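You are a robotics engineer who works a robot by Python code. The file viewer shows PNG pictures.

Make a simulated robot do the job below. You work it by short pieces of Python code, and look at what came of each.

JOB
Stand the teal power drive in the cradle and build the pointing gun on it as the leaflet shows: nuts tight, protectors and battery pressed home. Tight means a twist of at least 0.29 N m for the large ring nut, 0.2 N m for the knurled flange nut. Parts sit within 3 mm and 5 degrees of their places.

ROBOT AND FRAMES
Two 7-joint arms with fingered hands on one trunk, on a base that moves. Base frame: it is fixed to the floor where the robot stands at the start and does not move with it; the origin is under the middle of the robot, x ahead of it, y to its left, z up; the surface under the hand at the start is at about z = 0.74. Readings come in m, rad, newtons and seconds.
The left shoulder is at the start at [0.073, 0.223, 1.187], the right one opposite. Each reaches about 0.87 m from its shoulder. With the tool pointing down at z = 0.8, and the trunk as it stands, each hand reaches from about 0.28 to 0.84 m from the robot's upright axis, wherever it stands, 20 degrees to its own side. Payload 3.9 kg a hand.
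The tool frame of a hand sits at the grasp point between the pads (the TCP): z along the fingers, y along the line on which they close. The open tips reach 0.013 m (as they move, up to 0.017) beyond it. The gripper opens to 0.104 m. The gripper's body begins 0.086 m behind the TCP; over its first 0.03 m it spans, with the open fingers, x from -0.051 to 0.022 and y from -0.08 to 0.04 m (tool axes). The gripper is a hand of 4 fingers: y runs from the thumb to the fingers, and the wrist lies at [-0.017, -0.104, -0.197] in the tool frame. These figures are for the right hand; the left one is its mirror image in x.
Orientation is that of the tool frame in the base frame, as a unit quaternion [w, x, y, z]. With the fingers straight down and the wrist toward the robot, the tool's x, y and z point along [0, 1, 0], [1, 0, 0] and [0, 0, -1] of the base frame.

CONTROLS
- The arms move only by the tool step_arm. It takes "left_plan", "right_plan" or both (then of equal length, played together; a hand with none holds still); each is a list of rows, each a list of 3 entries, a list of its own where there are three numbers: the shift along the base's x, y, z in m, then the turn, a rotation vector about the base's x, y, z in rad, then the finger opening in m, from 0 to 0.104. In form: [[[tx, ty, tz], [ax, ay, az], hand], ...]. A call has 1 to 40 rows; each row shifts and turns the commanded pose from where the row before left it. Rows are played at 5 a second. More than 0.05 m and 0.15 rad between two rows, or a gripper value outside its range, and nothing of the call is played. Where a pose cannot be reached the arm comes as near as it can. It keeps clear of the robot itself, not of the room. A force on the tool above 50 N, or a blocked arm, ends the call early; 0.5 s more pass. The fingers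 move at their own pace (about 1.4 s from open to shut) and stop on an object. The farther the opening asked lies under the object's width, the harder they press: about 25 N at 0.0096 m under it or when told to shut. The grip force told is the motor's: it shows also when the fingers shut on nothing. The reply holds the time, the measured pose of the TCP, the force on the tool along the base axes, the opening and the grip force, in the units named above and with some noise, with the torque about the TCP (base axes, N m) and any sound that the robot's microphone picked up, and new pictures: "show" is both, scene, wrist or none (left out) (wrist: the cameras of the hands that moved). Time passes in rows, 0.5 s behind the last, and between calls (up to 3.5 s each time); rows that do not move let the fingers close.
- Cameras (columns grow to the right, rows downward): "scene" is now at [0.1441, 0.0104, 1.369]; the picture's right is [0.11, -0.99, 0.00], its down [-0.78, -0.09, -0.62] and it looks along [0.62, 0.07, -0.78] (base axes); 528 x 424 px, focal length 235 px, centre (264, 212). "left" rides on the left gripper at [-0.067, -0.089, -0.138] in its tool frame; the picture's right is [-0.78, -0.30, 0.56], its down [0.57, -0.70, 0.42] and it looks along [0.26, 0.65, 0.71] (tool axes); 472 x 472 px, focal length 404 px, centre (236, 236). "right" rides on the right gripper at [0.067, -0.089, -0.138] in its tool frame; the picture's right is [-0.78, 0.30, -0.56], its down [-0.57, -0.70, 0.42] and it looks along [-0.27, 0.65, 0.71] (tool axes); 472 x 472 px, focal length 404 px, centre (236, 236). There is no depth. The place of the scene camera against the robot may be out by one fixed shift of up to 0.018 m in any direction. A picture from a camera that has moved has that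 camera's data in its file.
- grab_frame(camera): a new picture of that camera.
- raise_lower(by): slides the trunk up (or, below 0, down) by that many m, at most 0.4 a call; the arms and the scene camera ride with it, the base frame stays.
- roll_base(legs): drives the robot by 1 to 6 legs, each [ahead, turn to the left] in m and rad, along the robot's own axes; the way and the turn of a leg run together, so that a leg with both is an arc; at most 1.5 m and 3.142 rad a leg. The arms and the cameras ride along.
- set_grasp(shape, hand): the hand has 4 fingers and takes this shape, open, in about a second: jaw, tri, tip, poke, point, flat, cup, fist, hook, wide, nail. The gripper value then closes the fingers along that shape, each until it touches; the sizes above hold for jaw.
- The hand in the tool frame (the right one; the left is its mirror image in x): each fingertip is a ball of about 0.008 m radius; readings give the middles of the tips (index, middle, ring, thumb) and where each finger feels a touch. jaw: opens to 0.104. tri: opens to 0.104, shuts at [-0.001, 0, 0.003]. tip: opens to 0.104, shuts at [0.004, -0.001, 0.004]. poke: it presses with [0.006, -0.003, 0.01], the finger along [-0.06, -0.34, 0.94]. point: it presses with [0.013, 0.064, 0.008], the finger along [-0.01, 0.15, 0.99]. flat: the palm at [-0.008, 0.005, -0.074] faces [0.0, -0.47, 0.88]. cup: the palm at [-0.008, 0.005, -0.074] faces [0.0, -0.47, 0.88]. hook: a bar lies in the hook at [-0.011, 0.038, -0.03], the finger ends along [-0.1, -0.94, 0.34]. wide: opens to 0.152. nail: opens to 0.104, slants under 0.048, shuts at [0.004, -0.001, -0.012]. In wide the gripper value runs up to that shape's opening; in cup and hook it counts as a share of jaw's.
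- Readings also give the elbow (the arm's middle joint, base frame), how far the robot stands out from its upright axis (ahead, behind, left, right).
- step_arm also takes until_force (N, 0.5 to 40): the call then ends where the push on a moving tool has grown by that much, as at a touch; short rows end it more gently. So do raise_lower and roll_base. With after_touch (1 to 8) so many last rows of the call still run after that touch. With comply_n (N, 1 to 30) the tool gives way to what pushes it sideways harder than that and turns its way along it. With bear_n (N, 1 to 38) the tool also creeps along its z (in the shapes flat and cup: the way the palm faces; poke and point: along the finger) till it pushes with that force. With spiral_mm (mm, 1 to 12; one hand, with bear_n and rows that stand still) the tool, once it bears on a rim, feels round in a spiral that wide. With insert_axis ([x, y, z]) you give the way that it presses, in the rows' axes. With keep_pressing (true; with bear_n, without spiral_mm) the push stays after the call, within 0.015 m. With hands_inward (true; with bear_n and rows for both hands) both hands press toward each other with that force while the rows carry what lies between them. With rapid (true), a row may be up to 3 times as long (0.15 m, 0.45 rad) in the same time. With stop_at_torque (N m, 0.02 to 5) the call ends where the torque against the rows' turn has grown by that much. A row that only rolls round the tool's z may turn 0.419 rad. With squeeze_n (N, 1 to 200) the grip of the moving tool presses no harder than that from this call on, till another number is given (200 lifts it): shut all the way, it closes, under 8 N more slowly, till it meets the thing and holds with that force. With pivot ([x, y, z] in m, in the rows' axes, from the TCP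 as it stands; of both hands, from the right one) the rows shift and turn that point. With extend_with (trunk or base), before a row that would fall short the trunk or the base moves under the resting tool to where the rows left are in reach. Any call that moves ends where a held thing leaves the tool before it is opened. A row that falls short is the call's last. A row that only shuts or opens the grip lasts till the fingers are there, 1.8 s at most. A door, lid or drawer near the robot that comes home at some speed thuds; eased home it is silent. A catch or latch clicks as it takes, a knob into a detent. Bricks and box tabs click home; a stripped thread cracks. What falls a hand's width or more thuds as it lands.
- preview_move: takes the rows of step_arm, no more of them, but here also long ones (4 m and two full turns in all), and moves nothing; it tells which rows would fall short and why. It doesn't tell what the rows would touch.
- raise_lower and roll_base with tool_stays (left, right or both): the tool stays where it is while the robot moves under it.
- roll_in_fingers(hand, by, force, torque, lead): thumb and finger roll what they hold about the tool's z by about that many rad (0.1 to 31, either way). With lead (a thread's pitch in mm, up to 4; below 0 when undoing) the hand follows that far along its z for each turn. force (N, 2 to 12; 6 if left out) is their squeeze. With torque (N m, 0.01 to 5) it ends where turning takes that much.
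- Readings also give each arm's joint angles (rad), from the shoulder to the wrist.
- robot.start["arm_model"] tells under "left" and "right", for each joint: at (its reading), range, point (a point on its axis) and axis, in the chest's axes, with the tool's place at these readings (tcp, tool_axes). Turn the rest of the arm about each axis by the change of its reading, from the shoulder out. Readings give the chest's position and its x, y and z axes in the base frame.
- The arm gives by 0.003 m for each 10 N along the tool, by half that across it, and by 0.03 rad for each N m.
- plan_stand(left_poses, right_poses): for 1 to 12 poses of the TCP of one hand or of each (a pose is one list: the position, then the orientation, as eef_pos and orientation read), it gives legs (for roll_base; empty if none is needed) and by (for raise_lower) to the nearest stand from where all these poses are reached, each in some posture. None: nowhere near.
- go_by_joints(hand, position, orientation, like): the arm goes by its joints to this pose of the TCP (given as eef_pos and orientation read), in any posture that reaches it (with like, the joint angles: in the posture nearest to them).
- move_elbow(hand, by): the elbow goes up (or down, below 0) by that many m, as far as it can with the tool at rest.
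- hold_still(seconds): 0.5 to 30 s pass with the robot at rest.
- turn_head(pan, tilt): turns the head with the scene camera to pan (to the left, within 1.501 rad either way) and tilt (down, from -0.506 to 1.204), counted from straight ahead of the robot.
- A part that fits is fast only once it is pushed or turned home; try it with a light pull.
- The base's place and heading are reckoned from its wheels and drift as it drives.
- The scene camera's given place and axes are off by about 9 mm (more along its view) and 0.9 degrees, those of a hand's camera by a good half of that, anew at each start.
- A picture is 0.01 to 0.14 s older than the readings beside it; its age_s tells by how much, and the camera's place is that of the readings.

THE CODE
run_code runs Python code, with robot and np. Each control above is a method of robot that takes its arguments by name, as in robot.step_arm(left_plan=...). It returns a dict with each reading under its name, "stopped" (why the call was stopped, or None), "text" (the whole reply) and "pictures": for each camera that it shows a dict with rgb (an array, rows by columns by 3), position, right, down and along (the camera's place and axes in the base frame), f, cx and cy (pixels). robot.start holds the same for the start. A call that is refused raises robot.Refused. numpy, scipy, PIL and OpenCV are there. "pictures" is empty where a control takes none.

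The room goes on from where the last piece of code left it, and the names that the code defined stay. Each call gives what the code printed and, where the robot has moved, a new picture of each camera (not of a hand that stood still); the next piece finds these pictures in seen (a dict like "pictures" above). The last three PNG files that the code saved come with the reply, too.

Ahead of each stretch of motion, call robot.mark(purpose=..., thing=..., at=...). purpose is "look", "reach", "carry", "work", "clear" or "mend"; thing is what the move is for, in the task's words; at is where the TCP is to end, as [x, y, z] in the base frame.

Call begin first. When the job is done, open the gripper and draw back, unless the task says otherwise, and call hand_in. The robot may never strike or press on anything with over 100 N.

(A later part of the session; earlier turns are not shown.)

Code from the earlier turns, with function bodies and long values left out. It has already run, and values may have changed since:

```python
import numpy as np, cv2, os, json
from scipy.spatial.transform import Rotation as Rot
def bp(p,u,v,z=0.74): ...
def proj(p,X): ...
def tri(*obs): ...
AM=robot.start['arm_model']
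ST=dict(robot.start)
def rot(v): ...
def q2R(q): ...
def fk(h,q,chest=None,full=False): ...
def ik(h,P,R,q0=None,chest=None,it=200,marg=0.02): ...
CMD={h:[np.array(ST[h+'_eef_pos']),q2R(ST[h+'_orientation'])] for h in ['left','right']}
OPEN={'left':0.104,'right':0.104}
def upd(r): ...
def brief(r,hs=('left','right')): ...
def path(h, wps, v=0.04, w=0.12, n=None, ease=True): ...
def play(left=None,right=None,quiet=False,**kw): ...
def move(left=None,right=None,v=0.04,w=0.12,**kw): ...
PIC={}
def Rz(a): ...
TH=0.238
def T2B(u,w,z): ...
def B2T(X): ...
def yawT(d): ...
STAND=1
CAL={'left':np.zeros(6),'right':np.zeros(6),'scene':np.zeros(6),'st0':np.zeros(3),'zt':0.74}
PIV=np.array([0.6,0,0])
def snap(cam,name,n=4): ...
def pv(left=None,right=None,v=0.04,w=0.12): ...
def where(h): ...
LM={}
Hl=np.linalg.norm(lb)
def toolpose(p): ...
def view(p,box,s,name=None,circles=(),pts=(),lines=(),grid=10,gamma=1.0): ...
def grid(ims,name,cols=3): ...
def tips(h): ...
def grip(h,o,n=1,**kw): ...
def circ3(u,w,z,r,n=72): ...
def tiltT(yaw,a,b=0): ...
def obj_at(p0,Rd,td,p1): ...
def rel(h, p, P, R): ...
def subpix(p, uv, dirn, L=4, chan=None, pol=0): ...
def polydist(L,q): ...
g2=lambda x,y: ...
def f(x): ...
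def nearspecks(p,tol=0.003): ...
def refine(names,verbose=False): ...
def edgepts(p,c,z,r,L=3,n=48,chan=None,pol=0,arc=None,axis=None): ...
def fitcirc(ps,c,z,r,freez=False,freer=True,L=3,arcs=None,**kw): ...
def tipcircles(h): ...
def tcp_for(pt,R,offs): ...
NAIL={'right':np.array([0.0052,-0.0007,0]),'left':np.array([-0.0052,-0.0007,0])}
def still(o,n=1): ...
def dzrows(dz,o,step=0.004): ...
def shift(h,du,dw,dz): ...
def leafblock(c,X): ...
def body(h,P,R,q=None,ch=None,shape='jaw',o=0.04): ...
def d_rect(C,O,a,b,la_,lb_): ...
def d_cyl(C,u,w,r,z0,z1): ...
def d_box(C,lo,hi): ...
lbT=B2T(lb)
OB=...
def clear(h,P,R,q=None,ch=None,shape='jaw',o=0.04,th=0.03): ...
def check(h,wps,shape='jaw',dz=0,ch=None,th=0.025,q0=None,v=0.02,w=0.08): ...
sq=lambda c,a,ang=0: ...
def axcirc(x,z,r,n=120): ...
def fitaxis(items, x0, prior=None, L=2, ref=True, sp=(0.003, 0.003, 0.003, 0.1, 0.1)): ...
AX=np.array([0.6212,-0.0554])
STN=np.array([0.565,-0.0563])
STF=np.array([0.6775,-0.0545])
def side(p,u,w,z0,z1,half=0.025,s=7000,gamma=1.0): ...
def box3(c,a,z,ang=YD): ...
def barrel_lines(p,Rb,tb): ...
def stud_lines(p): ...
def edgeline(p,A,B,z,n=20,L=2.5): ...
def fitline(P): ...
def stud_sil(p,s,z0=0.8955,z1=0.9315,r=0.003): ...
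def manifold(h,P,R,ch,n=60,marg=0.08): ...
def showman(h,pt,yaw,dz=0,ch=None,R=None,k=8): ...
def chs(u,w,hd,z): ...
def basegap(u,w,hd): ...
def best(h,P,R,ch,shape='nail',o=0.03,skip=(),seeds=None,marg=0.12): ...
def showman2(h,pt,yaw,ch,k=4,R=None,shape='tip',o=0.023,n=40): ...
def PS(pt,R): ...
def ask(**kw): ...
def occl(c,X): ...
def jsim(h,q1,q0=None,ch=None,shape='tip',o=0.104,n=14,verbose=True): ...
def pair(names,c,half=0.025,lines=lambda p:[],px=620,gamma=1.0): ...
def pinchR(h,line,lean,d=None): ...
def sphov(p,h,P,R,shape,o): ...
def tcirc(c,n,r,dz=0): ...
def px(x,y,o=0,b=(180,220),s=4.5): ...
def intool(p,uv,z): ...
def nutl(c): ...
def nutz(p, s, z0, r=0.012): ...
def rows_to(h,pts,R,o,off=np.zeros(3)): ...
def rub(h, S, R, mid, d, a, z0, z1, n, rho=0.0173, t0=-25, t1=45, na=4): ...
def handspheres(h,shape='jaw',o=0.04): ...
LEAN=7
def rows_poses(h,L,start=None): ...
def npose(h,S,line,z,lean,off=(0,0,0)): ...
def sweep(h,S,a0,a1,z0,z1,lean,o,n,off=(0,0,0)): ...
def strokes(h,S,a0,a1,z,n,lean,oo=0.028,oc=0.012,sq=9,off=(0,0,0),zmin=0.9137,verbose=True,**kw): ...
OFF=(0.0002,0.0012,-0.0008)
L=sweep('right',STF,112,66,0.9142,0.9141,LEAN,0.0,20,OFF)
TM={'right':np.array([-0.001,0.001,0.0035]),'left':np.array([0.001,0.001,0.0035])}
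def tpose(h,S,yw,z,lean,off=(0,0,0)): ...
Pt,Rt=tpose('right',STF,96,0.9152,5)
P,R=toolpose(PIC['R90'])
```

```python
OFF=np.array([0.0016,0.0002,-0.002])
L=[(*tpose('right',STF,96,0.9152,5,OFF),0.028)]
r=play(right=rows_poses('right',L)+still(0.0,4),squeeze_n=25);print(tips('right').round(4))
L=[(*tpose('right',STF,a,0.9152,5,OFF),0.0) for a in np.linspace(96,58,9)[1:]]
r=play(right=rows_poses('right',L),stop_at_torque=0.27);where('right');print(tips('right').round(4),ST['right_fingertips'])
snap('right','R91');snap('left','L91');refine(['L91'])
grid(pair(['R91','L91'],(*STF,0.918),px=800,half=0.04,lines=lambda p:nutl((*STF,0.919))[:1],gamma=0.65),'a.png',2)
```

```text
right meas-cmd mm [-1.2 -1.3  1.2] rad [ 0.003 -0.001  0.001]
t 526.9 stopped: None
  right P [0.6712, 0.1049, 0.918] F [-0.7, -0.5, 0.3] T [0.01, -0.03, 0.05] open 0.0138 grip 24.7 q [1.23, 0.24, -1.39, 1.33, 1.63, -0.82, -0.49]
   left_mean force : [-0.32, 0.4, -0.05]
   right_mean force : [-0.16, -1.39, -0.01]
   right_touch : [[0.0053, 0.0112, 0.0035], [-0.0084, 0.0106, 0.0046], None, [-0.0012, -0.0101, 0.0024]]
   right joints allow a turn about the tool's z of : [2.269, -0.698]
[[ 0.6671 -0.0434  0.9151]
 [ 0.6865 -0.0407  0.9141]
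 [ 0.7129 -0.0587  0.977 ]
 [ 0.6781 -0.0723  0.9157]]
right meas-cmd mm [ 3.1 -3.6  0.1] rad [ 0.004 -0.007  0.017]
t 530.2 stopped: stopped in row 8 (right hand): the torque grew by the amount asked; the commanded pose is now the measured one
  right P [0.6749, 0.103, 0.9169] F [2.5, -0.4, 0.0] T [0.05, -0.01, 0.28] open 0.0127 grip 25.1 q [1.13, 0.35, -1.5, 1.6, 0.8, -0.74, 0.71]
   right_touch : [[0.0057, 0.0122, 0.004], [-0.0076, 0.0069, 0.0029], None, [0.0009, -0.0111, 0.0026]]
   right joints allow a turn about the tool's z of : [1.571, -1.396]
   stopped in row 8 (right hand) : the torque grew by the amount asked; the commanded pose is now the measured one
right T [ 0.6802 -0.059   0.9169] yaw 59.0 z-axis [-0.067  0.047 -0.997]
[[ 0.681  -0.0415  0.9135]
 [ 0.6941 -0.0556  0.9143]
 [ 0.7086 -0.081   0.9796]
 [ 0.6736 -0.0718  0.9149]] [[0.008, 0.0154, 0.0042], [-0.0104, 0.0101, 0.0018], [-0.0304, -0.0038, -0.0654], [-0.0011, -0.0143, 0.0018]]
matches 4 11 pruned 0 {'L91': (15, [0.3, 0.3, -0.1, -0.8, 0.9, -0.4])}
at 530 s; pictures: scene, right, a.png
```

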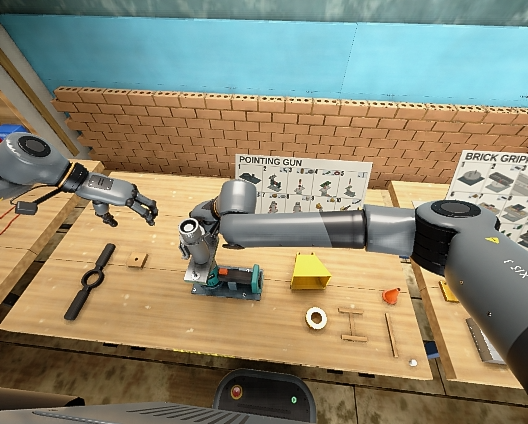

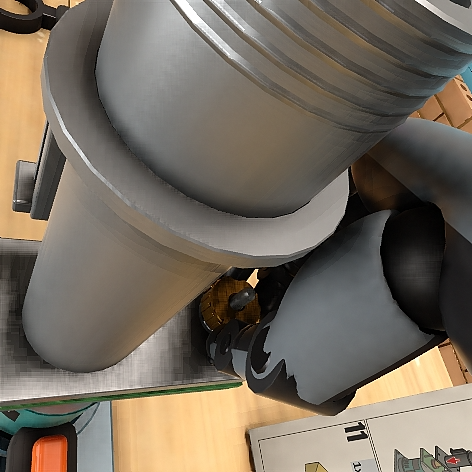

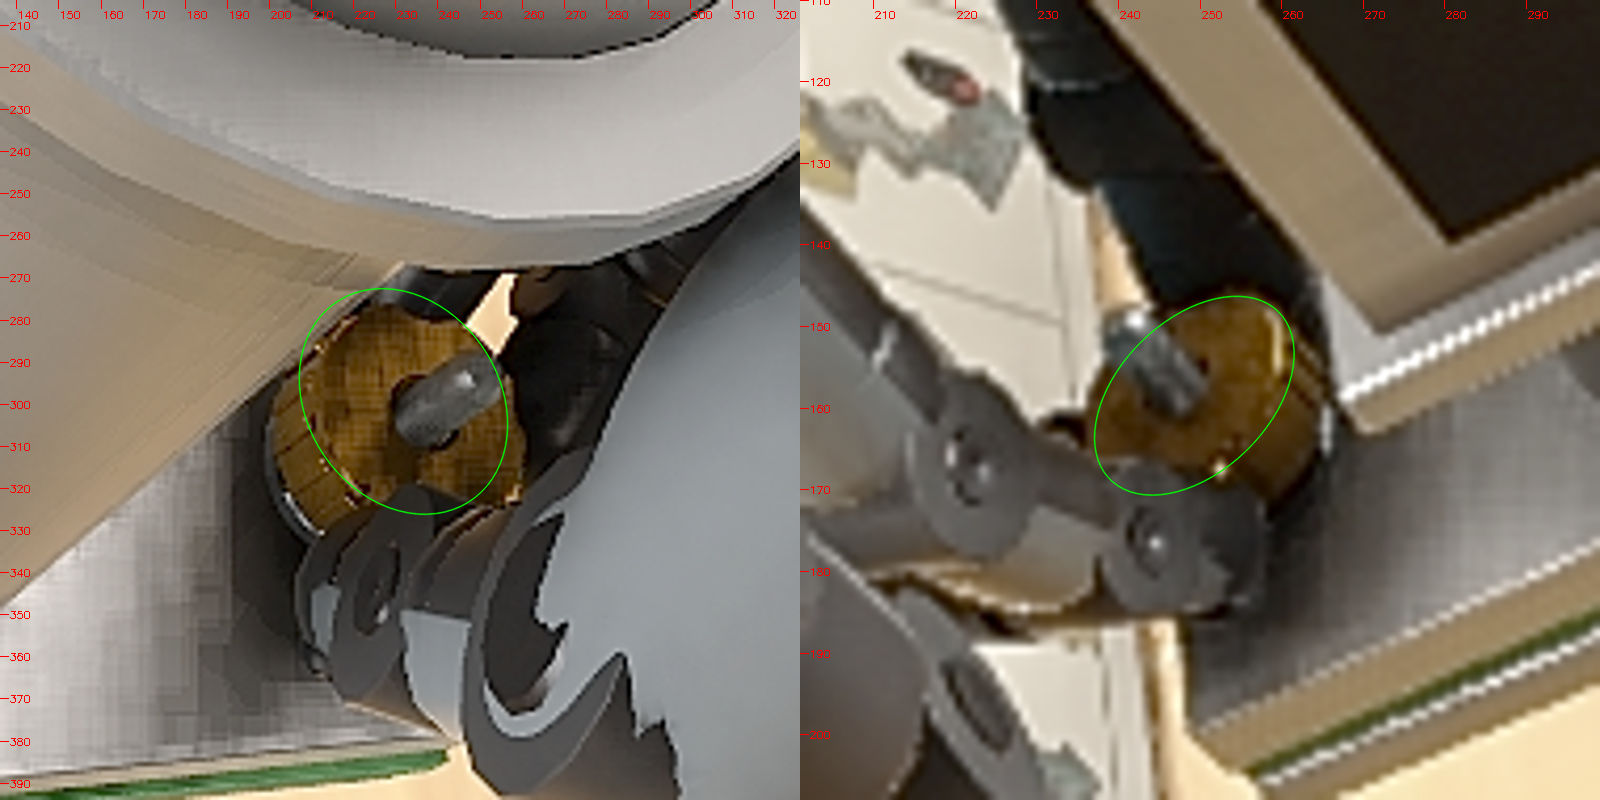

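```python
X,e=tri((PIC['R61'],447.3,449),(PIC['R73'],213.3,314.8),(PIC['R74'],252.3,293.8),(PIC['R2'],138.2,105.1));print('nut top on the table',B2T(X).round(4),e)
n0=B2T(X)
ims=[side(PIC['R61'],n0[0],n0[1],0.73,0.77,0.02,11000),side(PIC['R73'],n0[0],n0[1],0.72,0.78,0.02,9000,0.7),side(PIC['L88'],*STF,0.885,0.94,0.022,9000,0.5),side(PIC['R90'],*STF,0.88,0.945,0.022,9000,0.5)]
grid(ims,'a.png',4)
ims=pair(['R61'],n0,px=620,half=0.02,lines=lambda p:[circ3(*n0,0.0118),circ3(n0[0],n0[1],n0[2]-0.010,0.0122),circ3(n0[0],n0[1],n0[2]-0.008,0.0122)],gamma=0.8)
X,e=tri((PIC['R91'],236,303),(PIC['L91'],247.8,157.6));n1=B2T(X);print('nut top on the stud',n1.round(4),e)
ims+=pair(['R90','L88'],(*STF,0.913),px=620,half=0.02,gamma=0.45)
grid(ims,'b.png',3)
```

```text
nut top on the table [ 0.732  -0.5641  0.7526] [array([ 0.3, -0. ]), array([ 0.3, -0.2]), array([-0.5, -0.2]), array([0.1, 0.2])]
nut top on the stud [ 0.6788 -0.0564  0.9188] [array([-0.2,  0. ]), array([-0.1,  0. ])]
at 530 s; pictures: a.png, b.png
```

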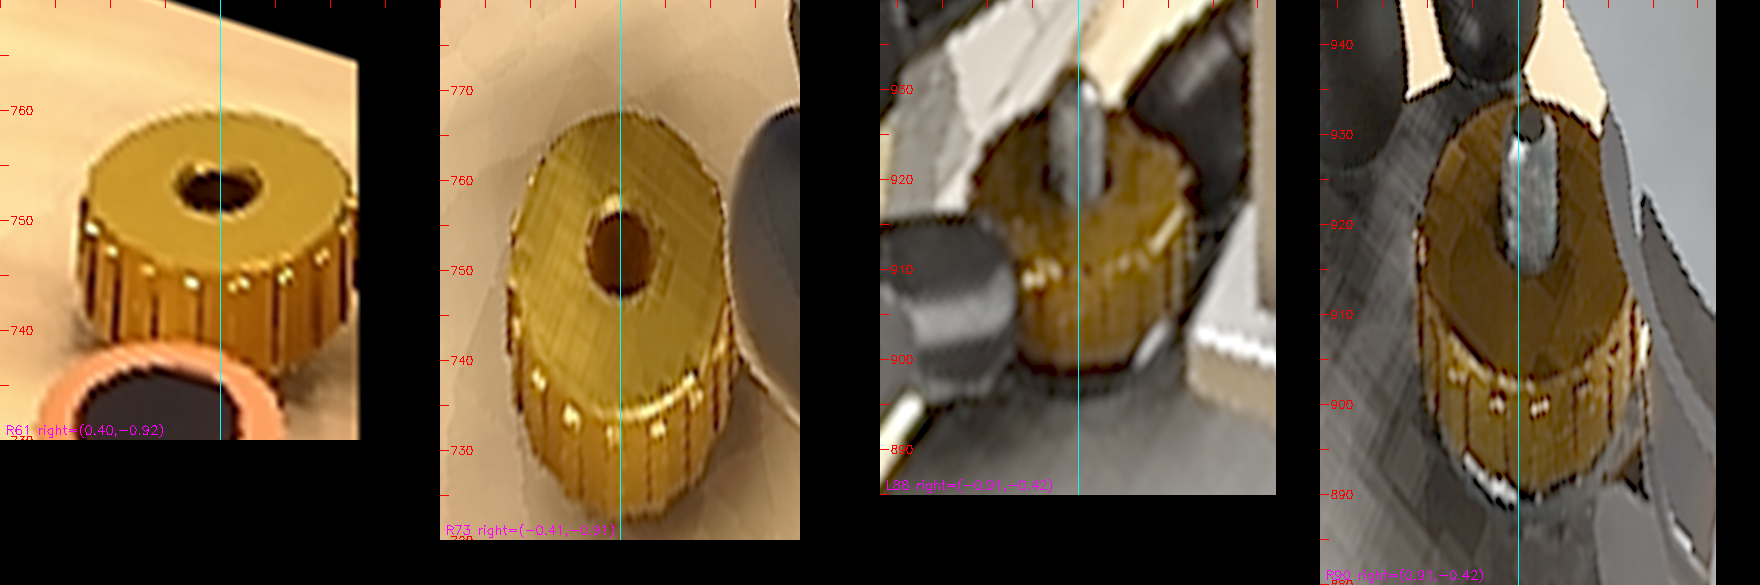

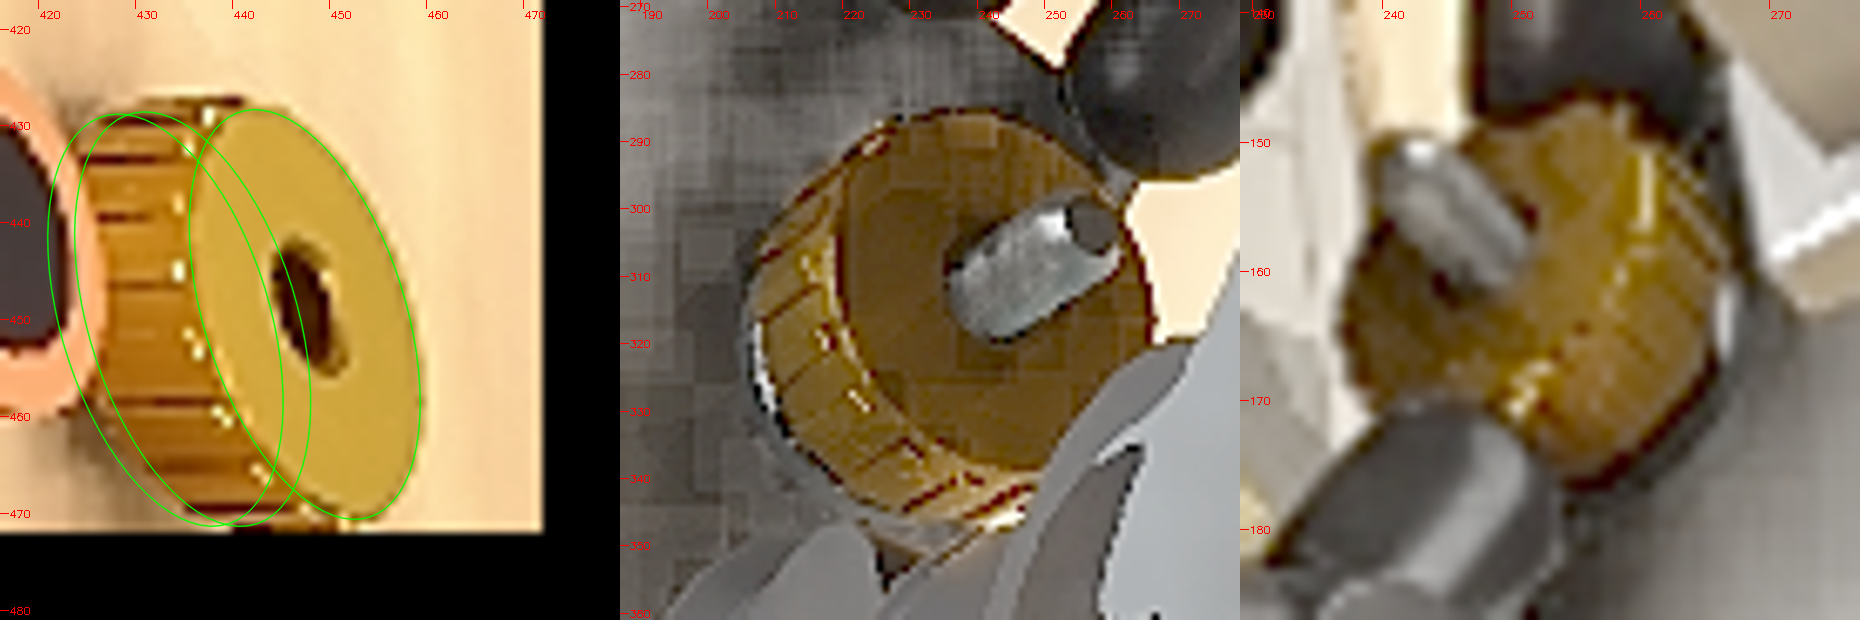

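```python
def margin(h,q):
    rg=np.array(AM[h]['range']);return np.minimum(q-rg[:,0],rg[:,1]-q).min()
def strokefam(h,S,lines,lean,ch,z=0.916,n=40):
    P,R=npose(h,S,lines[len(lines)//2],z,lean);m=manifold(h,P,R,ch,n,marg=0.15);out=[]
    for q,e in m:
        w=0;qs=[]
        for seq in(lines[len(lines)//2:],lines[:len(lines)//2][::-1]):
            qq=q.copy()
            for a in seq:
                P,R=npose(h,S,a,z,lean);qq,x,y=ik(h,P,R,qq,ch,it=30,marg=0.08);w=max(w,x+0.3*y)
            qs.append(qq)
        if w<1e-3: out.append((q,e,qs))
    return len(m),out
lines=list(range(58,123,8))
print(B2T(npose('left',STN,90,0.916,-7)[1][:,2]).round(2))
for st in((0.2018,-0.257,0),(0.2018,-0.257,20),(0.21,-0.38,20)):
  for z in(1.30,1.45):
    n,out=strokefam('left',STN,lines,-7,chs(*st,z));print(st,z,n,len(out))
    for q,e,qs in out[::max(1,len(out)//4)]: print('    ',q.round(2),'elbow',e.round(2),'| hi',qs[0].round(1),'lo',qs[1].round(1))
```

```text
[ 0.12  0.02 -0.99]
(0.2018, -0.257, 0) 1.3 11 7
     [ 1.04  0.95 -1.51  2.   -2.12  1.85  0.02] elbow [0.5  0.15 1.24] | hi [ 0.9  0.9 -1.4  1.8 -1.9  1.9  0.4] lo [ 1.1  1.1 -1.7  2.2 -2.4  1.7 -0.3]
     [ 1.05  0.95 -1.53  2.   -2.11  1.84  0.03] elbow [0.51 0.14 1.24] | hi [ 1.   0.9 -1.4  1.8 -1.9  1.9  0.4] lo [ 1.2  1.  -1.7  2.2 -2.4  1.7 -0.3]
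     [ 1.06  0.95 -1.54  2.   -2.11  1.84  0.03] elbow [0.51 0.14 1.24] | hi [ 1.   0.9 -1.4  1.8 -1.9  1.9  0.4] lo [ 1.2  1.  -1.7  2.2 -2.4  1.7 -0.3]
     [ 1.08  0.95 -1.56  1.99 -2.09  1.82  0.04] elbow [0.51 0.14 1.24] | hi [ 1.   0.9 -1.4  1.8 -1.8  1.9  0.4] lo [ 1.2  1.  -1.7  2.2 -2.4  1.7 -0.3]
     [ 1.69  0.71 -2.22  1.95 -1.68  1.33  0.21] elbow [0.57 0.04 1.37] | hi [ 1.6  0.8 -2.2  1.8 -1.4  1.4  0.4] lo [ 1.8  0.7 -2.3  2.1 -2.   1.2  0.1]
     [ 1.7   0.71 -2.23  1.95 -1.67  1.32  0.21] elbow [0.57 0.04 1.37] | hi [ 1.6  0.8 -2.2  1.8 -1.4  1.3  0.4] lo [ 1.8  0.7 -2.3  2.1 -2.   1.2  0.1]
     [ 1.87  0.54 -2.42  1.94 -1.51  1.11  0.21] elbow [ 0.57 -0.01  1.4 ] | hi [ 1.8  0.7 -2.4  1.8 -1.2  1.2  0.3] lo [ 2.   0.4 -2.5  2.1 -1.9  1.   0.2]
(0.2018, -0.257, 0) 1.45 31 31
     [-0.19  0.11 -0.65  1.59 -0.54 -1.78  2.42] elbow [ 0.24 -0.02  1.16] | hi [-0.1 -0.2 -0.4  1.4 -0.6 -1.9  2.7] lo [-0.3  0.4 -0.8  1.8 -0.5 -1.5  2.1]
     [-0.33 -0.25 -0.36  1.52 -0.95 -1.55  2.18] elbow [ 0.21 -0.12  1.18] | hi [-0.1 -0.3 -0.2  1.4 -0.8 -1.8  2.6] lo [-0.5 -0.  -0.5  1.7 -0.9 -1.3  1.8]
     [-0.33 -0.25 -0.35  1.52 -0.95 -1.55  2.18] elbow [ 0.21 -0.12  1.18] | hi [-0.1 -0.3 -0.2  1.4 -0.8 -1.8  2.6] lo [-0.5 -0.  -0.5  1.7 -0.9 -1.3  1.8]
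     [-0.36 -0.25 -0.17  1.84  2.21  1.56 -1.31] elbow [ 0.21 -0.11  1.18] | hi [-0.1 -0.3 -0.   1.7  2.2  1.8 -0.9] lo [-0.5  0.  -0.3  2.   2.4  1.3 -1.7]
     [ 1.36  0.48 -2.37  1.89  1.18 -1.21 -2.56] elbow [0.57 0.01 1.4 ] | hi [ 1.3  0.5 -2.2  1.7  1.5 -1.2 -2.4] lo [ 1.3  0.5 -2.5  2.   0.7 -1.3 -2.8]
(0.2018, -0.257, 20) 1.3 6 6
     [ 1.28  0.53 -1.64  1.72 -2.08  1.8  -0.14] elbow [0.45 0.13 1.24] | hi [ 1.2  0.5 -1.5  1.5 -1.9  1.9  0.2] lo [ 1.4  0.6 -1.8  2.  -2.3  1.6 -0.5]
     [ 1.51  0.5  -1.96  2.07  1.26 -1.63 -2.85] elbow [0.47 0.11 1.3 ] | hi [ 1.4  0.5 -1.8  1.9  1.6 -1.7 -2.6] lo [ 2.   0.3 -2.4  2.2  1.  -1.1 -2.9]
     [ 1.57  0.44 -1.92  1.7  -1.81  1.55 -0.04] elbow [0.48 0.09 1.31] | hi [ 1.5  0.4 -1.8  1.5 -1.6  1.6  0.2] lo [ 1.7  0.5 -2.   1.9 -2.1  1.4 -0.3]
     [ 1.7   0.37 -2.05  1.69 -1.68  1.42 -0.02] elbow [0.49 0.07 1.34] | hi [ 1.6  0.4 -2.   1.5 -1.4  1.5  0.2] lo [ 1.8  0.4 -2.1  1.9 -2.   1.3 -0.2]
     [ 1.85  0.28 -2.2   1.68 -1.52  1.26 -0.02] elbow [0.49 0.03 1.37] | hi [ 1.7  0.3 -2.2  1.5 -1.2  1.4  0.2] lo [ 2.   0.3 -2.3  1.9 -1.9  1.1 -0.1]
     [ 2.23 -0.05 -2.38  2.04  1.89 -0.82 -2.85] elbow [ 0.47 -0.1   1.43] | hi [ 2.1  0.  -2.3  1.8  2.3 -1.  -2.8] lo [ 2.2  0.1 -2.5  2.2  1.1 -0.9 -2.8]
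(0.2018, -0.257, 20) 1.45 32 26
     [-0.01 -0.04 -0.57  1.56  2.46  1.73 -1.16] elbow [ 0.22 -0.04  1.16] | hi [ 0.1 -0.3 -0.3  1.3  2.4  1.9 -0.8] lo [-0.1  0.2 -0.7  1.7  2.6  1.5 -1.5]
     [-0.13 -0.25 -0.62  1.27 -0.89 -1.57  2.19] elbow [ 0.21 -0.11  1.17] | hi [ 0.1 -0.3 -0.5  1.1 -0.6 -1.9  2.7] lo [-0.2 -0.  -0.8  1.5 -0.8 -1.3  1.8]
     [-0.13 -0.25 -0.62  1.27 -0.89 -1.57  2.19] elbow [ 0.21 -0.11  1.17] | hi [ 0.1 -0.3 -0.5  1.1 -0.6 -1.9  2.7] lo [-0.2 -0.  -0.8  1.5 -0.8 -1.3  1.8]
     [-0.13 -0.25 -0.62  1.27 -0.89 -1.57  2.19] elbow [ 0.21 -0.11  1.17] | hi [ 0.1 -0.3 -0.5  1.1 -0.6 -1.9  2.7] lo [-0.2 -0.  -0.8  1.5 -0.8 -1.3  1.8]
     [ 1.5   0.   -2.38  1.24 -1.58  1.13 -0.03] elbow [ 0.49 -0.01  1.4 ] | hi [ 1.4  0.1 -2.3  1.  -1.3  1.3  0.1] lo [ 1.6 -0.1 -2.5  1.5 -1.9  1.  -0.1]
(0.21, -0.38, 20) 1.3 19 5
     [ 1.15  0.91 -1.55  1.87 -2.24  1.73 -0.36] elbow [0.38 0.09 1.26] | hi [ 1.1  0.8 -1.4  1.6 -2.   1.9 -0. ] lo [ 1.2  1.1 -1.7  2.1 -2.5  1.5 -0.7]
     [ 1.34  0.88 -1.76  1.86 -2.11  1.61 -0.28] elbow [0.4  0.08 1.29] | hi [ 1.2  0.8 -1.6  1.6 -1.9  1.7  0. ] lo [ 1.4  1.  -1.9  2.1 -2.4  1.4 -0.6]
     [ 1.42  0.85 -1.85  1.85 -2.05  1.55 -0.25] elbow [0.42 0.07 1.31] | hi [ 1.3  0.8 -1.7  1.6 -1.8  1.7  0. ] lo [ 1.5  1.  -2.   2.1 -2.4  1.3 -0.5]
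     [ 1.71  0.69 -2.19  1.82 -1.83  1.29 -0.14] elbow [0.45 0.02 1.37] | hi [ 1.6  0.7 -2.1  1.6 -1.5  1.4  0.1] lo [ 1.8  0.7 -2.3  2.  -2.2  1.1 -0.3]
     [ 1.77  0.64 -2.26  1.82 -1.77  1.23 -0.13] elbow [0.46 0.01 1.38] | hi [ 1.7  0.6 -2.2  1.6 -1.5  1.4  0.1] lo [ 1.9  0.7 -2.4  2.  -2.2  1.1 -0.3]
(0.21, -0.38, 20) 1.45 33 33
     [-0.09 -0.01 -0.52  1.43 -0.69 -1.52  2.06] elbow [ 0.2  -0.16  1.16] | hi [ 0.1 -0.2 -0.3  1.2 -0.7 -1.8  2.4] lo [-0.2  0.2 -0.6  1.6 -0.6 -1.2  1.7]
     [ 0.01  0.23 -0.45  1.65  2.71  1.66 -1.23] elbow [ 0.21 -0.09  1.17] | hi [ 0.1  0.  -0.3  1.4  2.6  1.9 -0.9] lo [-0.1  0.3 -0.4  1.8  2.8  1.3 -1.7]
     [-0.19 -0.25 -0.11  1.71  2.25  1.38 -1.58] elbow [ 0.2  -0.22  1.17] | hi [ 0.  -0.3  0.   1.5  2.2  1.7 -1.1] lo [-0.3 -0.  -0.2  1.8  2.6  1.1 -2. ]
     [ 0.67  0.66 -1.29  1.51 -2.71  1.64 -0.55] elbow [0.33 0.05 1.27] | hi [ 0.6  0.5 -1.1  1.3 -2.6  1.8 -0.3] lo [ 0.8  0.8 -1.6  1.7 -2.8  1.3 -0.7]
     [ 1.47  0.31 -2.42  1.38 -1.78  1.03 -0.07] elbow [ 0.49 -0.05  1.41] | hi [ 1.4  0.4 -2.3  1.2 -1.5  1.2  0. ] lo [ 1.5  0.3 -2.5  1.6 -2.3  0.9 -0.1]
at 530 s; pictures: none, as the robot has not moved
```

```python
N2=np.array([1.033,-0.456]);C2=np.array([1.0335,-0.562])
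OB['cap2']=lambda C:d_cyl(C,*C2,0.007,0.74,0.757)
for st in((0.38,-0.257,10),(0.38,-0.257,22),(0.42,-0.257,0),(0.42,-0.257,10),(0.42,-0.257,20),(0.41,-0.29,0),(0.41,-0.29,12)):
  for z in(1.2,1.296):
    o=[]
    for yw in(65,80,95):
        R=yawT(yw);P=tcp_for((*N2,0.7365),R,NAIL['right']);m=manifold('right',P,R,chs(*st,z),14,marg=0.12)
        cl=[(round(min([v[0] for k,v in clear('right',P,R,q,chs(*st,z),'nail',0.036,0.08).items()]+[0.08]),3),round(e[1],2),round(e[2],2)) for q,e in m]
        o.append((yw,max(cl) if cl else None,min(cl)[0] if cl else None))
    print(st,z,'gap',round(basegap(*st),3),[(a,tuple(map(float,b)) if b else None,c) for a,b,c in o])
```

```text
(0.38, -0.257, 10) 1.2 gap 0.094 [(65, (0.011, -0.62, 1.14), -0.031), (80, (0.011, -0.6, 1.05), -0.038), (95, (-0.008, -0.56, 1.08), -0.04)]
(0.38, -0.257, 10) 1.296 gap 0.094 [(65, (-0.009, -0.55, 1.15), -0.022), (80, None, None), (95, None, None)]
(0.38, -0.257, 22) 1.2 gap 0.095 [(65, (0.012, -0.63, 1.05), -0.035), (80, (0.016, -0.61, 1.06), -0.042), (95, (0.006, -0.59, 1.11), -0.034)]
(0.38, -0.257, 22) 1.296 gap 0.095 [(65, (0.0, -0.59, 1.16), -0.037), (80, (-0.003, -0.55, 1.14), -0.032), (95, None, None)]
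(0.42, -0.257, 0) 1.2 gap 0.083 [(65, (0.019, -0.65, 1.11), -0.031), (80, (0.015, -0.61, 1.13), -0.036), (95, (-0.003, -0.57, 1.05), -0.038)]
(0.42, -0.257, 0) 1.296 gap 0.083 [(65, (-0.004, -0.57, 1.12), -0.033), (80, None, None), (95, None, None)]
(0.42, -0.257, 10) 1.2 gap 0.087 [(65, (0.021, -0.66, 1.08), -0.032), (80, (0.023, -0.64, 1.08), -0.036), (95, (0.016, -0.62, 1.12), -0.032)]
(0.42, -0.257, 10) 1.296 gap 0.087 [(65, (0.008, -0.61, 1.13), -0.034), (80, (0.006, -0.58, 1.15), -0.033), (95, None, None)]
(0.42, -0.257, 20) 1.2 gap 0.082 [(65, (0.022, -0.66, 1.11), -0.042), (80, (0.026, -0.65, 1.1), -0.047), (95, (0.019, -0.62, 1.11), -0.036)]
(0.42, -0.257, 20) 1.296 gap 0.082 [(65, (0.01, -0.62, 1.18), -0.032), (80, (0.013, -0.59, 1.18), 0.008), (95, (0.004, -0.54, 1.18), -0.038)]
(0.41, -0.29, 0) 1.2 gap 0.05 [(65, (0.02, -0.65, 1.12), -0.034), (80, (0.019, -0.62, 1.07), -0.034), (95, (-0.003, -0.57, 1.11), -0.042)]
(0.41, -0.29, 0) 1.296 gap 0.05 [(65, (-0.001, -0.58, 1.15), -0.029), (80, None, None), (95, None, None)]
(0.41, -0.29, 12) 1.2 gap 0.057 [(65, (0.023, -0.66, 1.16), -0.028), (80, (0.029, -0.66, 1.11), -0.045), (95, (0.023, -0.63, 1.13), -0.031)]
(0.41, -0.29, 12) 1.296 gap 0.057 [(65, (0.013, -0.63, 1.13), -0.036), (80, (0.011, -0.6, 1.12), -0.025), (95, None, None)]
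at 530 s; pictures: none, as the robot has not moved
```

```python
def odo():
    s=CAL.get('st%d'%STAND);return np.zeros(3) if s is None else s
def O2M(P,R,s=None):
    s=odo() if s is None else s;Rr=Rz(s[2]);return Rr@(np.array(P)-PIV)+PIV+[s[0],s[1],0],Rr@R
def M2O(P,R,s=None):
    s=odo() if s is None else s;Rr=Rz(s[2]);return Rr.T@(np.array(P)-PIV-[s[0],s[1],0])+PIV,Rr.T@R
def pose(h): return O2M(np.array(ST[h+'_eef_pos']),q2R(ST[h+'_orientation']))
def chest(dz=0): return O2M(np.array(ST['chest position'])+[0,0,dz],np.array(ST['chest axes']).T)
def play(left=None,right=None,quiet=False,**kw):
    a={};Q=Rz(odo()[2]).T
    cv=lambda rows:[[(Q@np.array(d)).tolist(),(Q@np.array(rv)).tolist(),float(o)] for d,rv,o in rows]
    if left is not None:a['left_plan']=cv(left)
    if right is not None:a['right_plan']=cv(right)
    r=upd(robot.step_arm(**a,**kw))
    for h,rows in(('left',left),('right',right)):
        if rows is None: continue
        for d,rv,o in rows: CMD[h]=[CMD[h][0]+np.array(d),rot(rv)@CMD[h][1]];OPEN[h]=o
        P,R=pose(h);dp=P-CMD[h][0];dr=Rot.from_matrix(R@CMD[h][1].T).as_rotvec()
        if not quiet: print(h,'meas-cmd mm',(dp*1000).round(1),'rad',dr.round(3))
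        if r['stopped'] or any(k in kw for k in('bear_n','comply_n','pivot','extend_with')) or np.linalg.norm(dp)>0.006 or np.linalg.norm(dr)>0.04: CMD[h]=[P,R]
    if not quiet: brief(r,[h for h,x in(('left',left),('right',right)) if x is not None])
    elif r['stopped'] or 'sound' in r['text']: print('!!',r['stopped'],[l for l in r['text'].split('\n') if 'sound' in l])
    return r
_refine0=refine
def refine(names,verbose=False):
    raw={h:M2O(*CMD[h]) for h in CMD};_refine0(names,verbose)
    for h in CMD: CMD[h]=list(O2M(*raw[h]))
def baseT():
    x,y,h=ST['robot x, y, heading'];P,R=O2M([x,y,0],Rz(h));return (*B2T(P)[:2].round(4),round(np.degrees(np.arctan2(R[1,0],R[0,0])-TH),2))
robot.mark(purpose='clear',thing='knurled flange nut',at=T2B(0.56,-0.60,1.04).tolist())
r=grip('right',0.042,1,quiet=True,squeeze_n=200)
P0=CMD['right'][0]
wr=[(P0+T2B(0.004,0,0.035),None,0.042),(P0+T2B(0.022,-0.06,0.07),tiltT(58,0,3),0.042),(T2B(0.64,-0.36,1.04),yawT(45),0.05),(T2B(0.56,-0.60,1.04),yawT(25),0.06)]
wl=[(T2B(0.60,0.16,1.07),yawT(-85),0.075),(T2B(0.52,0.19,1.09),yawT(-100),0.075)]
w1,c1=check('right',wr,'tri');w2,c2=check('left',wl,'tri');assert max(w1,w2)<0.005 and c1['barrel'][0]>0.007
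r=move(left=wl,right=wr,v=0.035)
snap('scene','S92');snap('left','L92');snap('right','R92');refine(['S92','L92','R92'])
```

```text
right ik 0.0298 q [-0.06, 0.05, 0.52, 2.48, 0.66, -1.98, -0.55] clear {'drive': (0.012, [0.666, -0.083, 0.925]), 'barrel': (0.018, [0.657, -0.109, 0.999])}
left ik 0.0 q [0.16, 2.31, -0.95, 1.83, -0.27, 1.29, 0.7] clear {}
Traceback (most recent call last):
  File "code157", line 35, in <module>
    w1,c1=check('right',wr,'tri');w2,c2=check('left',wl,'tri');assert max(w1,w2)<0.005 and c1['barrel'][0]>0.007
                                                                      ^^^^^^^^^^^^^^^^^^^^^^^^^^^^^^^^^^^^^^^^^^
AssertionError
at 532 s; pictures: scene, right
```

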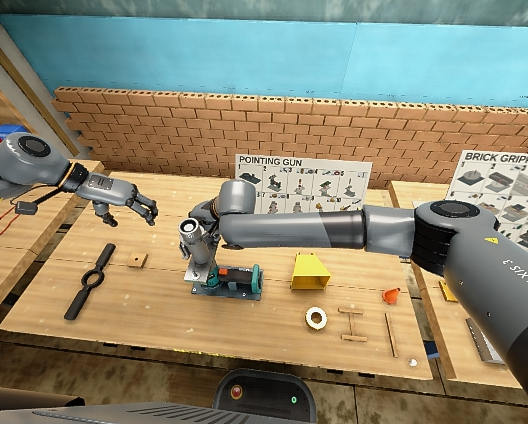

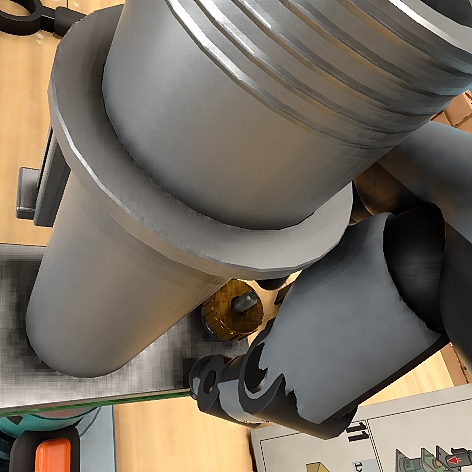

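```python
wr=[(P0+T2B(0.004,0,0.035),None,0.042),(P0+T2B(0.022,-0.06,0.07),tiltT(58,0,3),0.042),(T2B(0.66,-0.40,1.01),yawT(48),0.05),(T2B(0.52,-0.73,1.0),yawT(32),0.06)]
wl=[(T2B(0.60,0.16,1.04),yawT(-85),0.075),(T2B(0.54,0.20,1.06),yawT(-100),0.075)]
def endq(h,wps,ch=None):
    P,R=CMD[h];q=np.array(ST[h+'_joint angles'])
    for d,rv,o in path(h,wps,0.02,0.08): P=P+d;R=rot(rv)@R;q=ik(h,P,R,q,ch or chest(0),it=30,marg=0.03)[0]
    return q
def ride(qs,stands,shape='jaw'):
    for h,q in qs.items():
        mn={}
        for a,b in zip(stands[:-1],stands[1:]):
            for t in np.linspace(0,1,8):
                s=np.array(a)*(1-t)+np.array(b)*t;ch=chs(*s);P,R=fk(h,q,ch)[:2]
                for k,x in clear(h,P,R,q,ch,shape,0.104,0.08).items(): mn[k]=min(mn.get(k,1),x[0])
        print(h,'ends',B2T(P).round(3),mn)
w1,c1=check('right',wr,'tri');w2,c2=check('left',wl,'tri')
ride({'right':endq('right',wr),'left':endq('left',wl)},[(0.2018,-0.257,0,1.296),(0.2018,-0.257,-10,1.296),(0.399,-0.292,-10,1.296),(0.399,-0.292,18,1.296),(0.399,-0.292,18,1.19)])
assert max(w1,w2)<0.005 and c1['barrel'][0]>0.007
r=move(left=wl,right=wr,v=0.035)
snap('scene','S92');snap('left','L92');snap('right','R92');refine(['S92','L92','R92'])
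```

```text
right ik 0.0002 q [0.91, 2.33, -1.59, 2.18, 2.68, -0.48, -1.31] clear {'drive': (0.012, [0.666, -0.083, 0.925]), 'barrel': (0.018, [0.657, -0.109, 0.999])}
left ik 0.0 q [0.05, 2.16, -0.82, 1.71, -0.34, 1.29, 0.75] clear {}
right ends [ 0.849 -0.645  0.895] {'leaf2': 0.051, 'leaf': 0.061}
left ends [0.579 0.245 0.955] {}
left meas-cmd mm [-1.1 -0.4  0.2] rad [-0.004 -0.006  0.003]
right meas-cmd mm [-3.2 -0.1  1.2] rad [ 0.002 -0.005 -0.01 ]
t 536.7 stopped: None
  left P [0.4765, 0.3213, 1.0602] F [0.4, -0.6, 0.1] T [0.01, 0.0, 0.04] open 0.0755 grip 0.0 q [0.07, 2.15, -0.84, 1.71, -0.34, 1.29, 0.74]
  right P [0.6742, -0.5869, 1.0012] F [-0.2, -0.6, -0.3] T [-0.02, 0.01, 0.0] open 0.0588 grip 0.0 q [1.2, 2.38, -1.83, 2.22, 2.43, -0.51, -1.13]
   left joints allow a turn about the tool's z of : [4.014, -1.745]
   right joints allow a turn about the tool's z of : [0.349, -2.967]
matches 55 67 pruned 1 {'S92': (96, [0.2, -0.2, -0.0, 0.4, 0.5, 0.0]), 'L92': (9, [0.2, 0.1, -0.1, 0.1, 0.5, 0.3]), 'R92': (18, [-0.1, 0.2, 0.0, -0.5, -0.3, -0.3])}
at 537 s; pictures: scene, right, left
```

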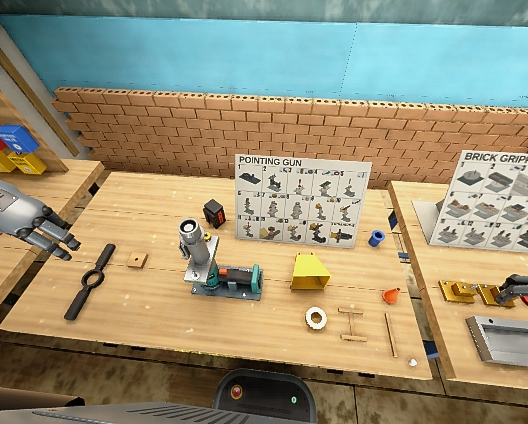

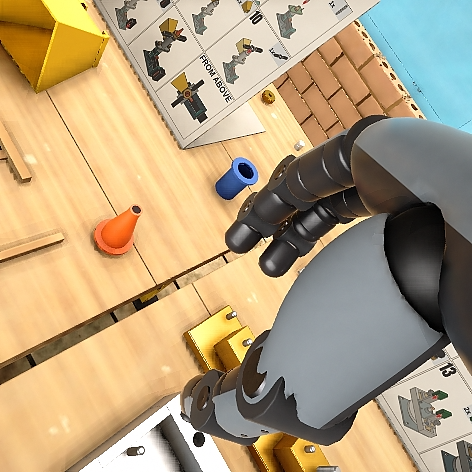

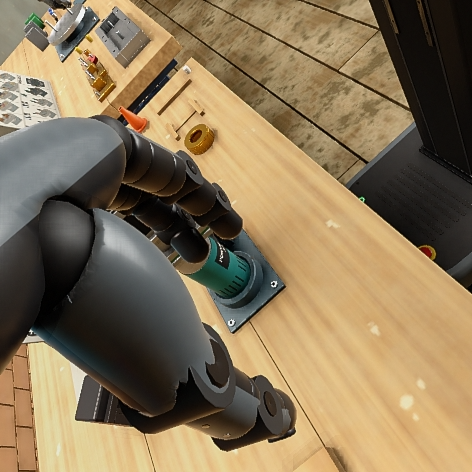

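```python
print([B2T(bp(PIC['R92'],*uv,z=z)).round(4) for uv,z in(((269,95),0.7526),((300,143),0.7574))])
robot.mark(purpose='reach',thing='second protector and knurled flange nut behind the leaflet',at=T2B(0.85,-0.645,0.90).tolist())
r=upd(robot.roll_base(legs=[[0,-0.175],[0.2,0],[0,0.49]]));print(r['stopped'],baseT())
assert not r['stopped']
r=upd(robot.raise_lower(by=-0.105));brief(r);print(r['chest position'])
STAND=2;CAL['st2']=np.zeros(3)
for h in('left','right'): CMD[h]=list(pose(h))
snap('scene','S93');snap('left','L93');snap('right','R93')
where('left');where('right')
S=PIC['S93'];pts=[proj(S,LM[n]['X']) for n in LM if LM[n]['obs'] and (LM[n]['X']-S['position'])@S['along']>0.05 and n.startswith('sp')]
view(S,(0,0,528,424),3,'a.png',pts=pts+[proj(S,T2B(*x)) for x in((*AX,1.047),(0.6235,-0.606,0.812),(0.8185,-0.5945,0.791))],grid=50);
```

```text
[array([ 1.0302, -0.4549,  0.7526]), array([ 1.0241, -0.5617,  0.7574])]
None (np.float64(0.4033), np.float64(-0.2889), np.float64(18.68))
t 542.5 stopped: None
  left P [0.4948, 0.3784, 0.9551] F [-0.5, 0.1, 1.1] T [-0.02, -0.02, 0.02] open 0.0755 grip 0.0 q [0.06, 2.15, -0.83, 1.71, -0.35, 1.29, 0.75]
  right P [0.979, -0.4147, 0.8972] F [-0.4, -0.3, 1.0] T [-0.02, -0.03, -0.01] open 0.0591 grip 0.0 q [1.19, 2.39, -1.83, 2.23, 2.42, -0.51, -1.12]
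[0.4556, -0.1862, 1.1912]
left T [0.5701 0.2511 0.9551] yaw -81.0 z-axis [ 0.002 -0.002 -1.   ]
right T [ 0.8536 -0.6338  0.8972] yaw 50.5 z-axis [ 0.004 -0.    -1.   ]
at 542 s; pictures: scene, right, left, a.png
```

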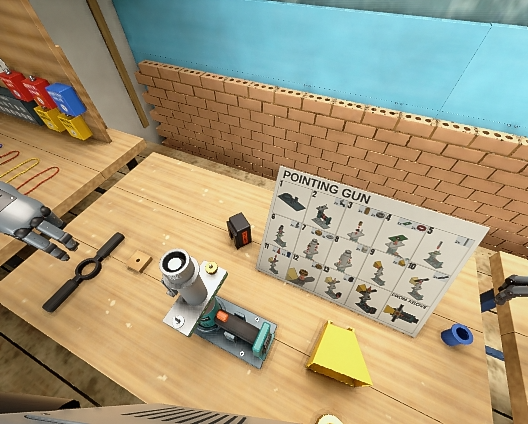

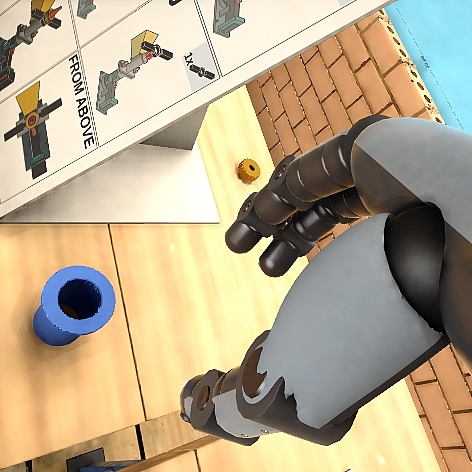

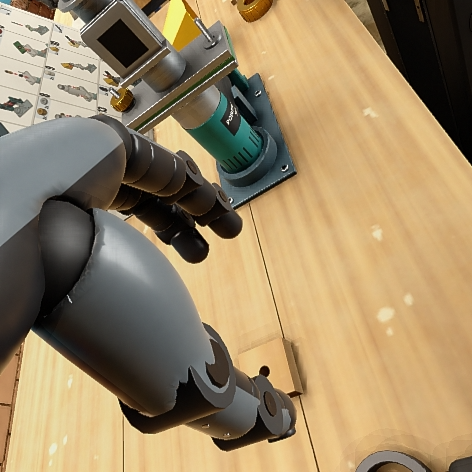

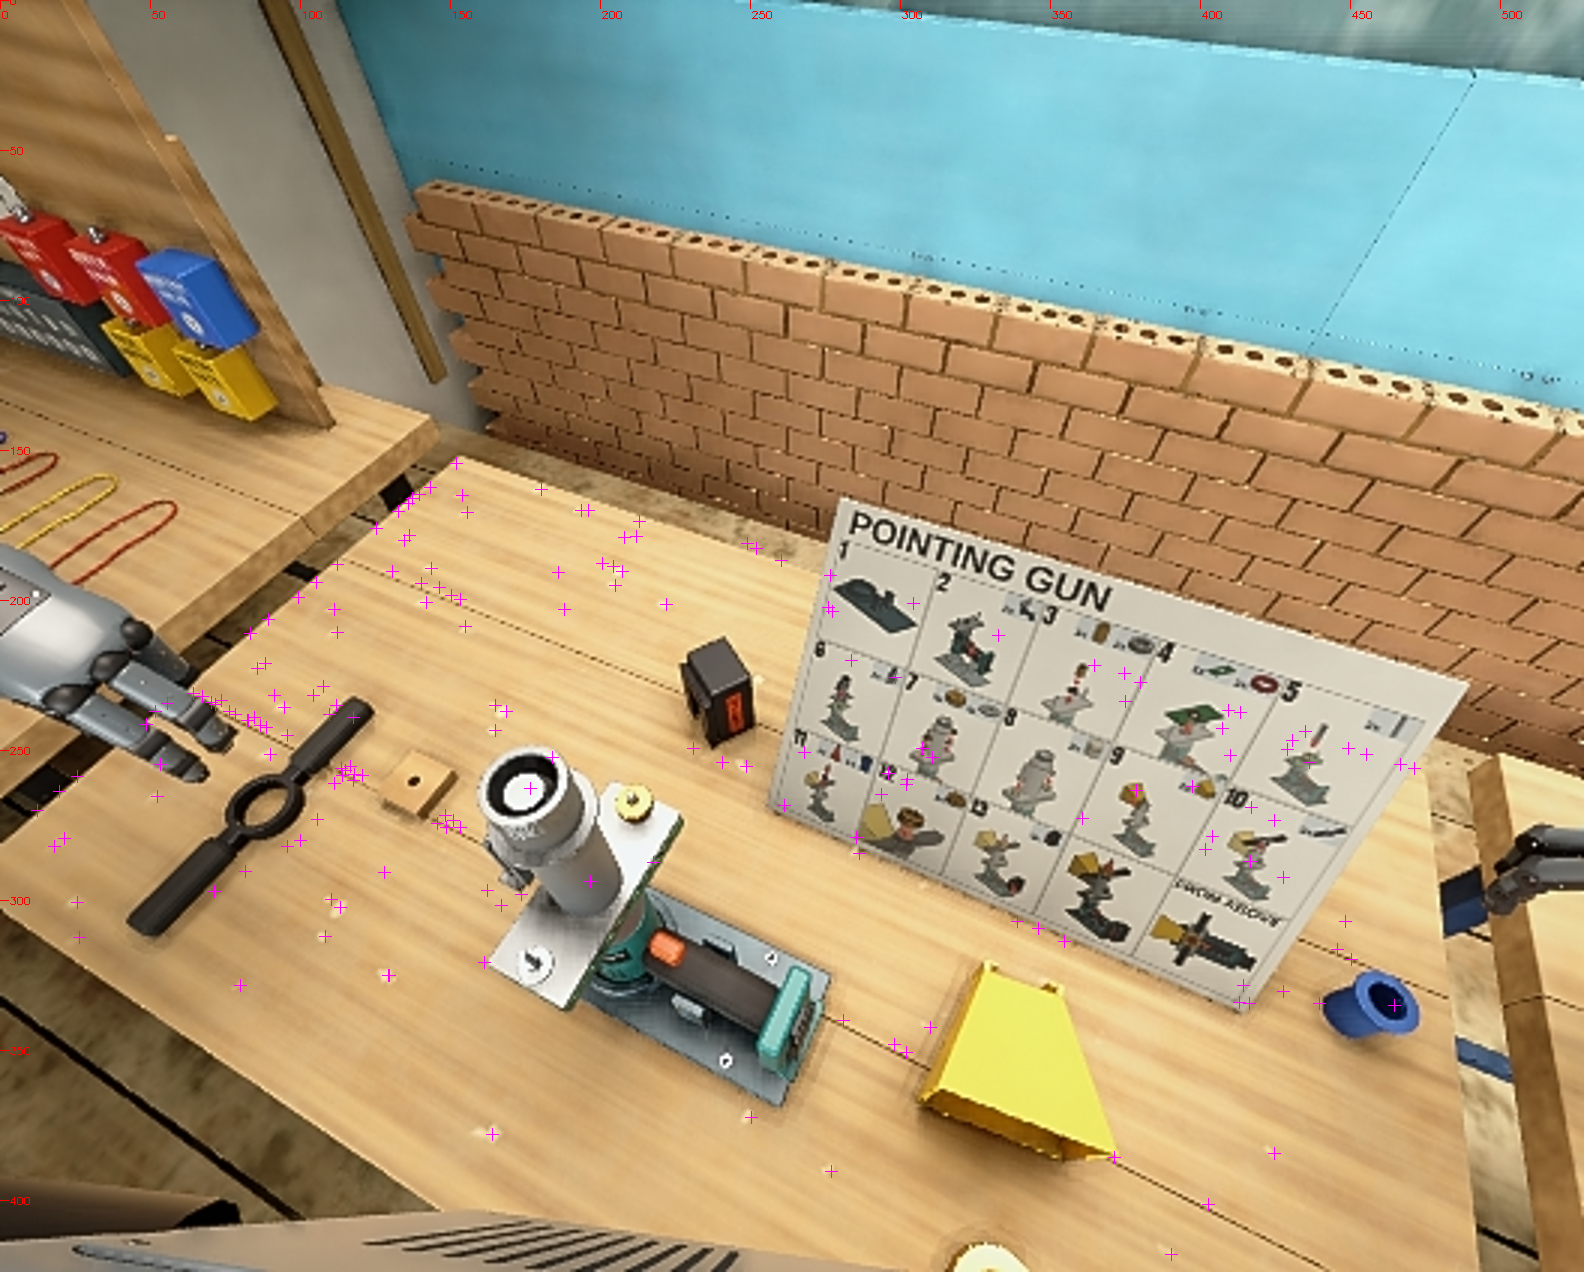

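```python
refine(['S93','L93','R93']);print(CAL['st2']*1000);refine(['S93','L93','R93'],True);print(CAL['st2']*1000,baseT())
p=PIC['R93']
X,e=tri((p,251.3,168.3),(PIC['R92'],269.3,95));print('nut2',B2T(X).round(4),e,B2T(bp(p,251.3,168.3,z=0.7526)).round(4))
X,e=tri((PIC['R73'],359.5,82),(PIC['R74'],385.5,56),(PIC['R76'],365.8,75.3),(PIC['R92'],300,143));print('cap2',B2T(X).round(4),e)
for nm,uv,z in(('foot corner',(219,222),0.742),('prop foot',(192,149),0.743),('sleeve',(78.5,299.5),0.791)): print(nm,B2T(bp(p,*uv,z=z)).round(4))
Lf=lambda a,b:T2B(*(np.array([0.782,-0.1-a,0.743])+b*lbT))
ims=[view(p,(0,0,472,472),2,grid=50,lines=[proj(p,np.array([Lf(0.42,0.02),Lf(0.42,Hl)]))]),view(p,(225,145,275,195),10),view(PIC['R74'],(360,35,410,85),10)]
grid(ims,'a.png',3);print(ST['right_elbow'],B2T(np.array(ST['right_elbow'])).round(3))
```

```text
matches 45 12 pruned 1 {'S93': (49, [0.5, -0.3, 0.2, 1.1, 1.6, -0.4]), 'L93': (5, [0.3, 0.1, -0.2, -0.3, 0.5, -0.3]), 'R93': (2, [-0.3, -0.1, -0.1, 0.1, -0.2, -0.2])}
[-1.63021453 -1.94134653 -3.70177052]
obs 1679 rms px 0.17 median 0.09 zt 0.7404 +- 0.0005
left [ -0.    2.9   0.   -7.    3.2 -13.1] +- [0.5 0.5 0.5 0.7 0.7 0.5]
right [  0.6   2.    4.8 -10.   -4.    1. ] +- [0.4 0.3 0.5 0.6 0.5 0.5]
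scene [ 8.1  2.2  4.7 -5.  -0.6  2.7] +- [0.7 0.8 0.6 0.9 0.8 0.6]
st0 [ 0.9 -0.   6. ]
st2 [-1.7 -2.1 -3.9]
pose noise rms mm/mrad [0.16 0.2  0.11 0.43 0.38 0.25]
matches 7 80 pruned 0 {'S93': (99, [0.7, -0.4, 0.2, 1.2, 1.3, -0.7]), 'L93': (27, [0.3, 0.1, -0.2, -0.1, 0.4, 0.2]), 'R93': (6, [-0.4, -0.1, -0.2, 0.1, -0.4, -0.3])}
[-1.69358431 -2.14998612 -3.85486274] (np.float64(0.4005), np.float64(-0.2899), np.float64(18.46))
nut2 [ 1.0356 -0.4534  0.7494] [array([ 0.1, -0.4]), array([-0. ,  0.3])] [ 1.0319 -0.4563  0.7526]
cap2 [ 1.0283 -0.561   0.754 ] [array([ 0.1, -1. ]), array([0.9, 0.6]), array([-0.8, -0.3]), array([-0.2,  0.4])]
foot corner [ 0.9759 -0.5175  0.742 ]
prop foot [ 0.9671 -0.4337  0.743 ]
sleeve [ 0.8173 -0.5945  0.791 ]
[0.6868, -0.5892, 1.3168] [ 0.529 -0.735  1.317]
at 542 s; pictures: none, as the robot has not moved
```

```python
C2=np.array([1.028,-0.5612]);N2=np.array([1.0325,-0.456]);OB.pop('cap2')
OB['nut2']=lambda C:d_cyl(C,*N2,0.013,0.74,0.753)
RC=yawT(52);Pc=tcp_for((*C2,0.737),RC,NAIL['right'])
wr=[(T2B(0.96,-0.61,0.87),RC,0.04),(Pc+[0,0,0.06],RC,0.028)]
w_,c_=check('right',wr+[(Pc,RC,0.028)],'nail',th=0.05);pv(right=wr+[(Pc,RC,0.028)])
assert w_<0.005 and all(v[0]>0.015 for v in c_.values())
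robot.mark(purpose='reach',thing='protector',at=Pc.tolist())
r=upd(robot.set_grasp(shape='nail',hand='right'));OPEN['right']=0.104
r=move(right=wr,v=0.035,quiet=True)
r=play(right=dzrows(-0.022,0.028,0.0055))
where('right');print(B2T(np.array(ST['right_elbow'])).round(3))
snap('right','R94');snap('scene','S94');refine(['R94','S94'])
p=PIC['R94']
grid([view(p,(0,0,472,472),1.9,grid=50)]+pair(['R94'],(*C2,0.75),px=900,half=0.025,lines=lambda p:[circ3(*C2,0.756,0.0065),circ3(*C2,0.7405,0.0065)]),'a.png',2)
```

```text
right ik 0.0 q [0.96, 1.44, -1.65, 1.4, 2.65, -0.39, -1.24] clear {'leaf2': (0.004, [0.917, -0.699, 1.063]), 'nut2': (0.048, [1.057, -0.515, 0.783])}
preview 9 rows: every row is in reach
Traceback (most recent call last):
  File "code161", line 6, in <module>
    assert w_<0.005 and all(v[0]>0.015 for v in c_.values())
           ^^^^^^^^^^^^^^^^^^^^^^^^^^^^^^^^^^^^^^^^^^^^^^^^^
AssertionError
at 542 s; pictures: scene
```

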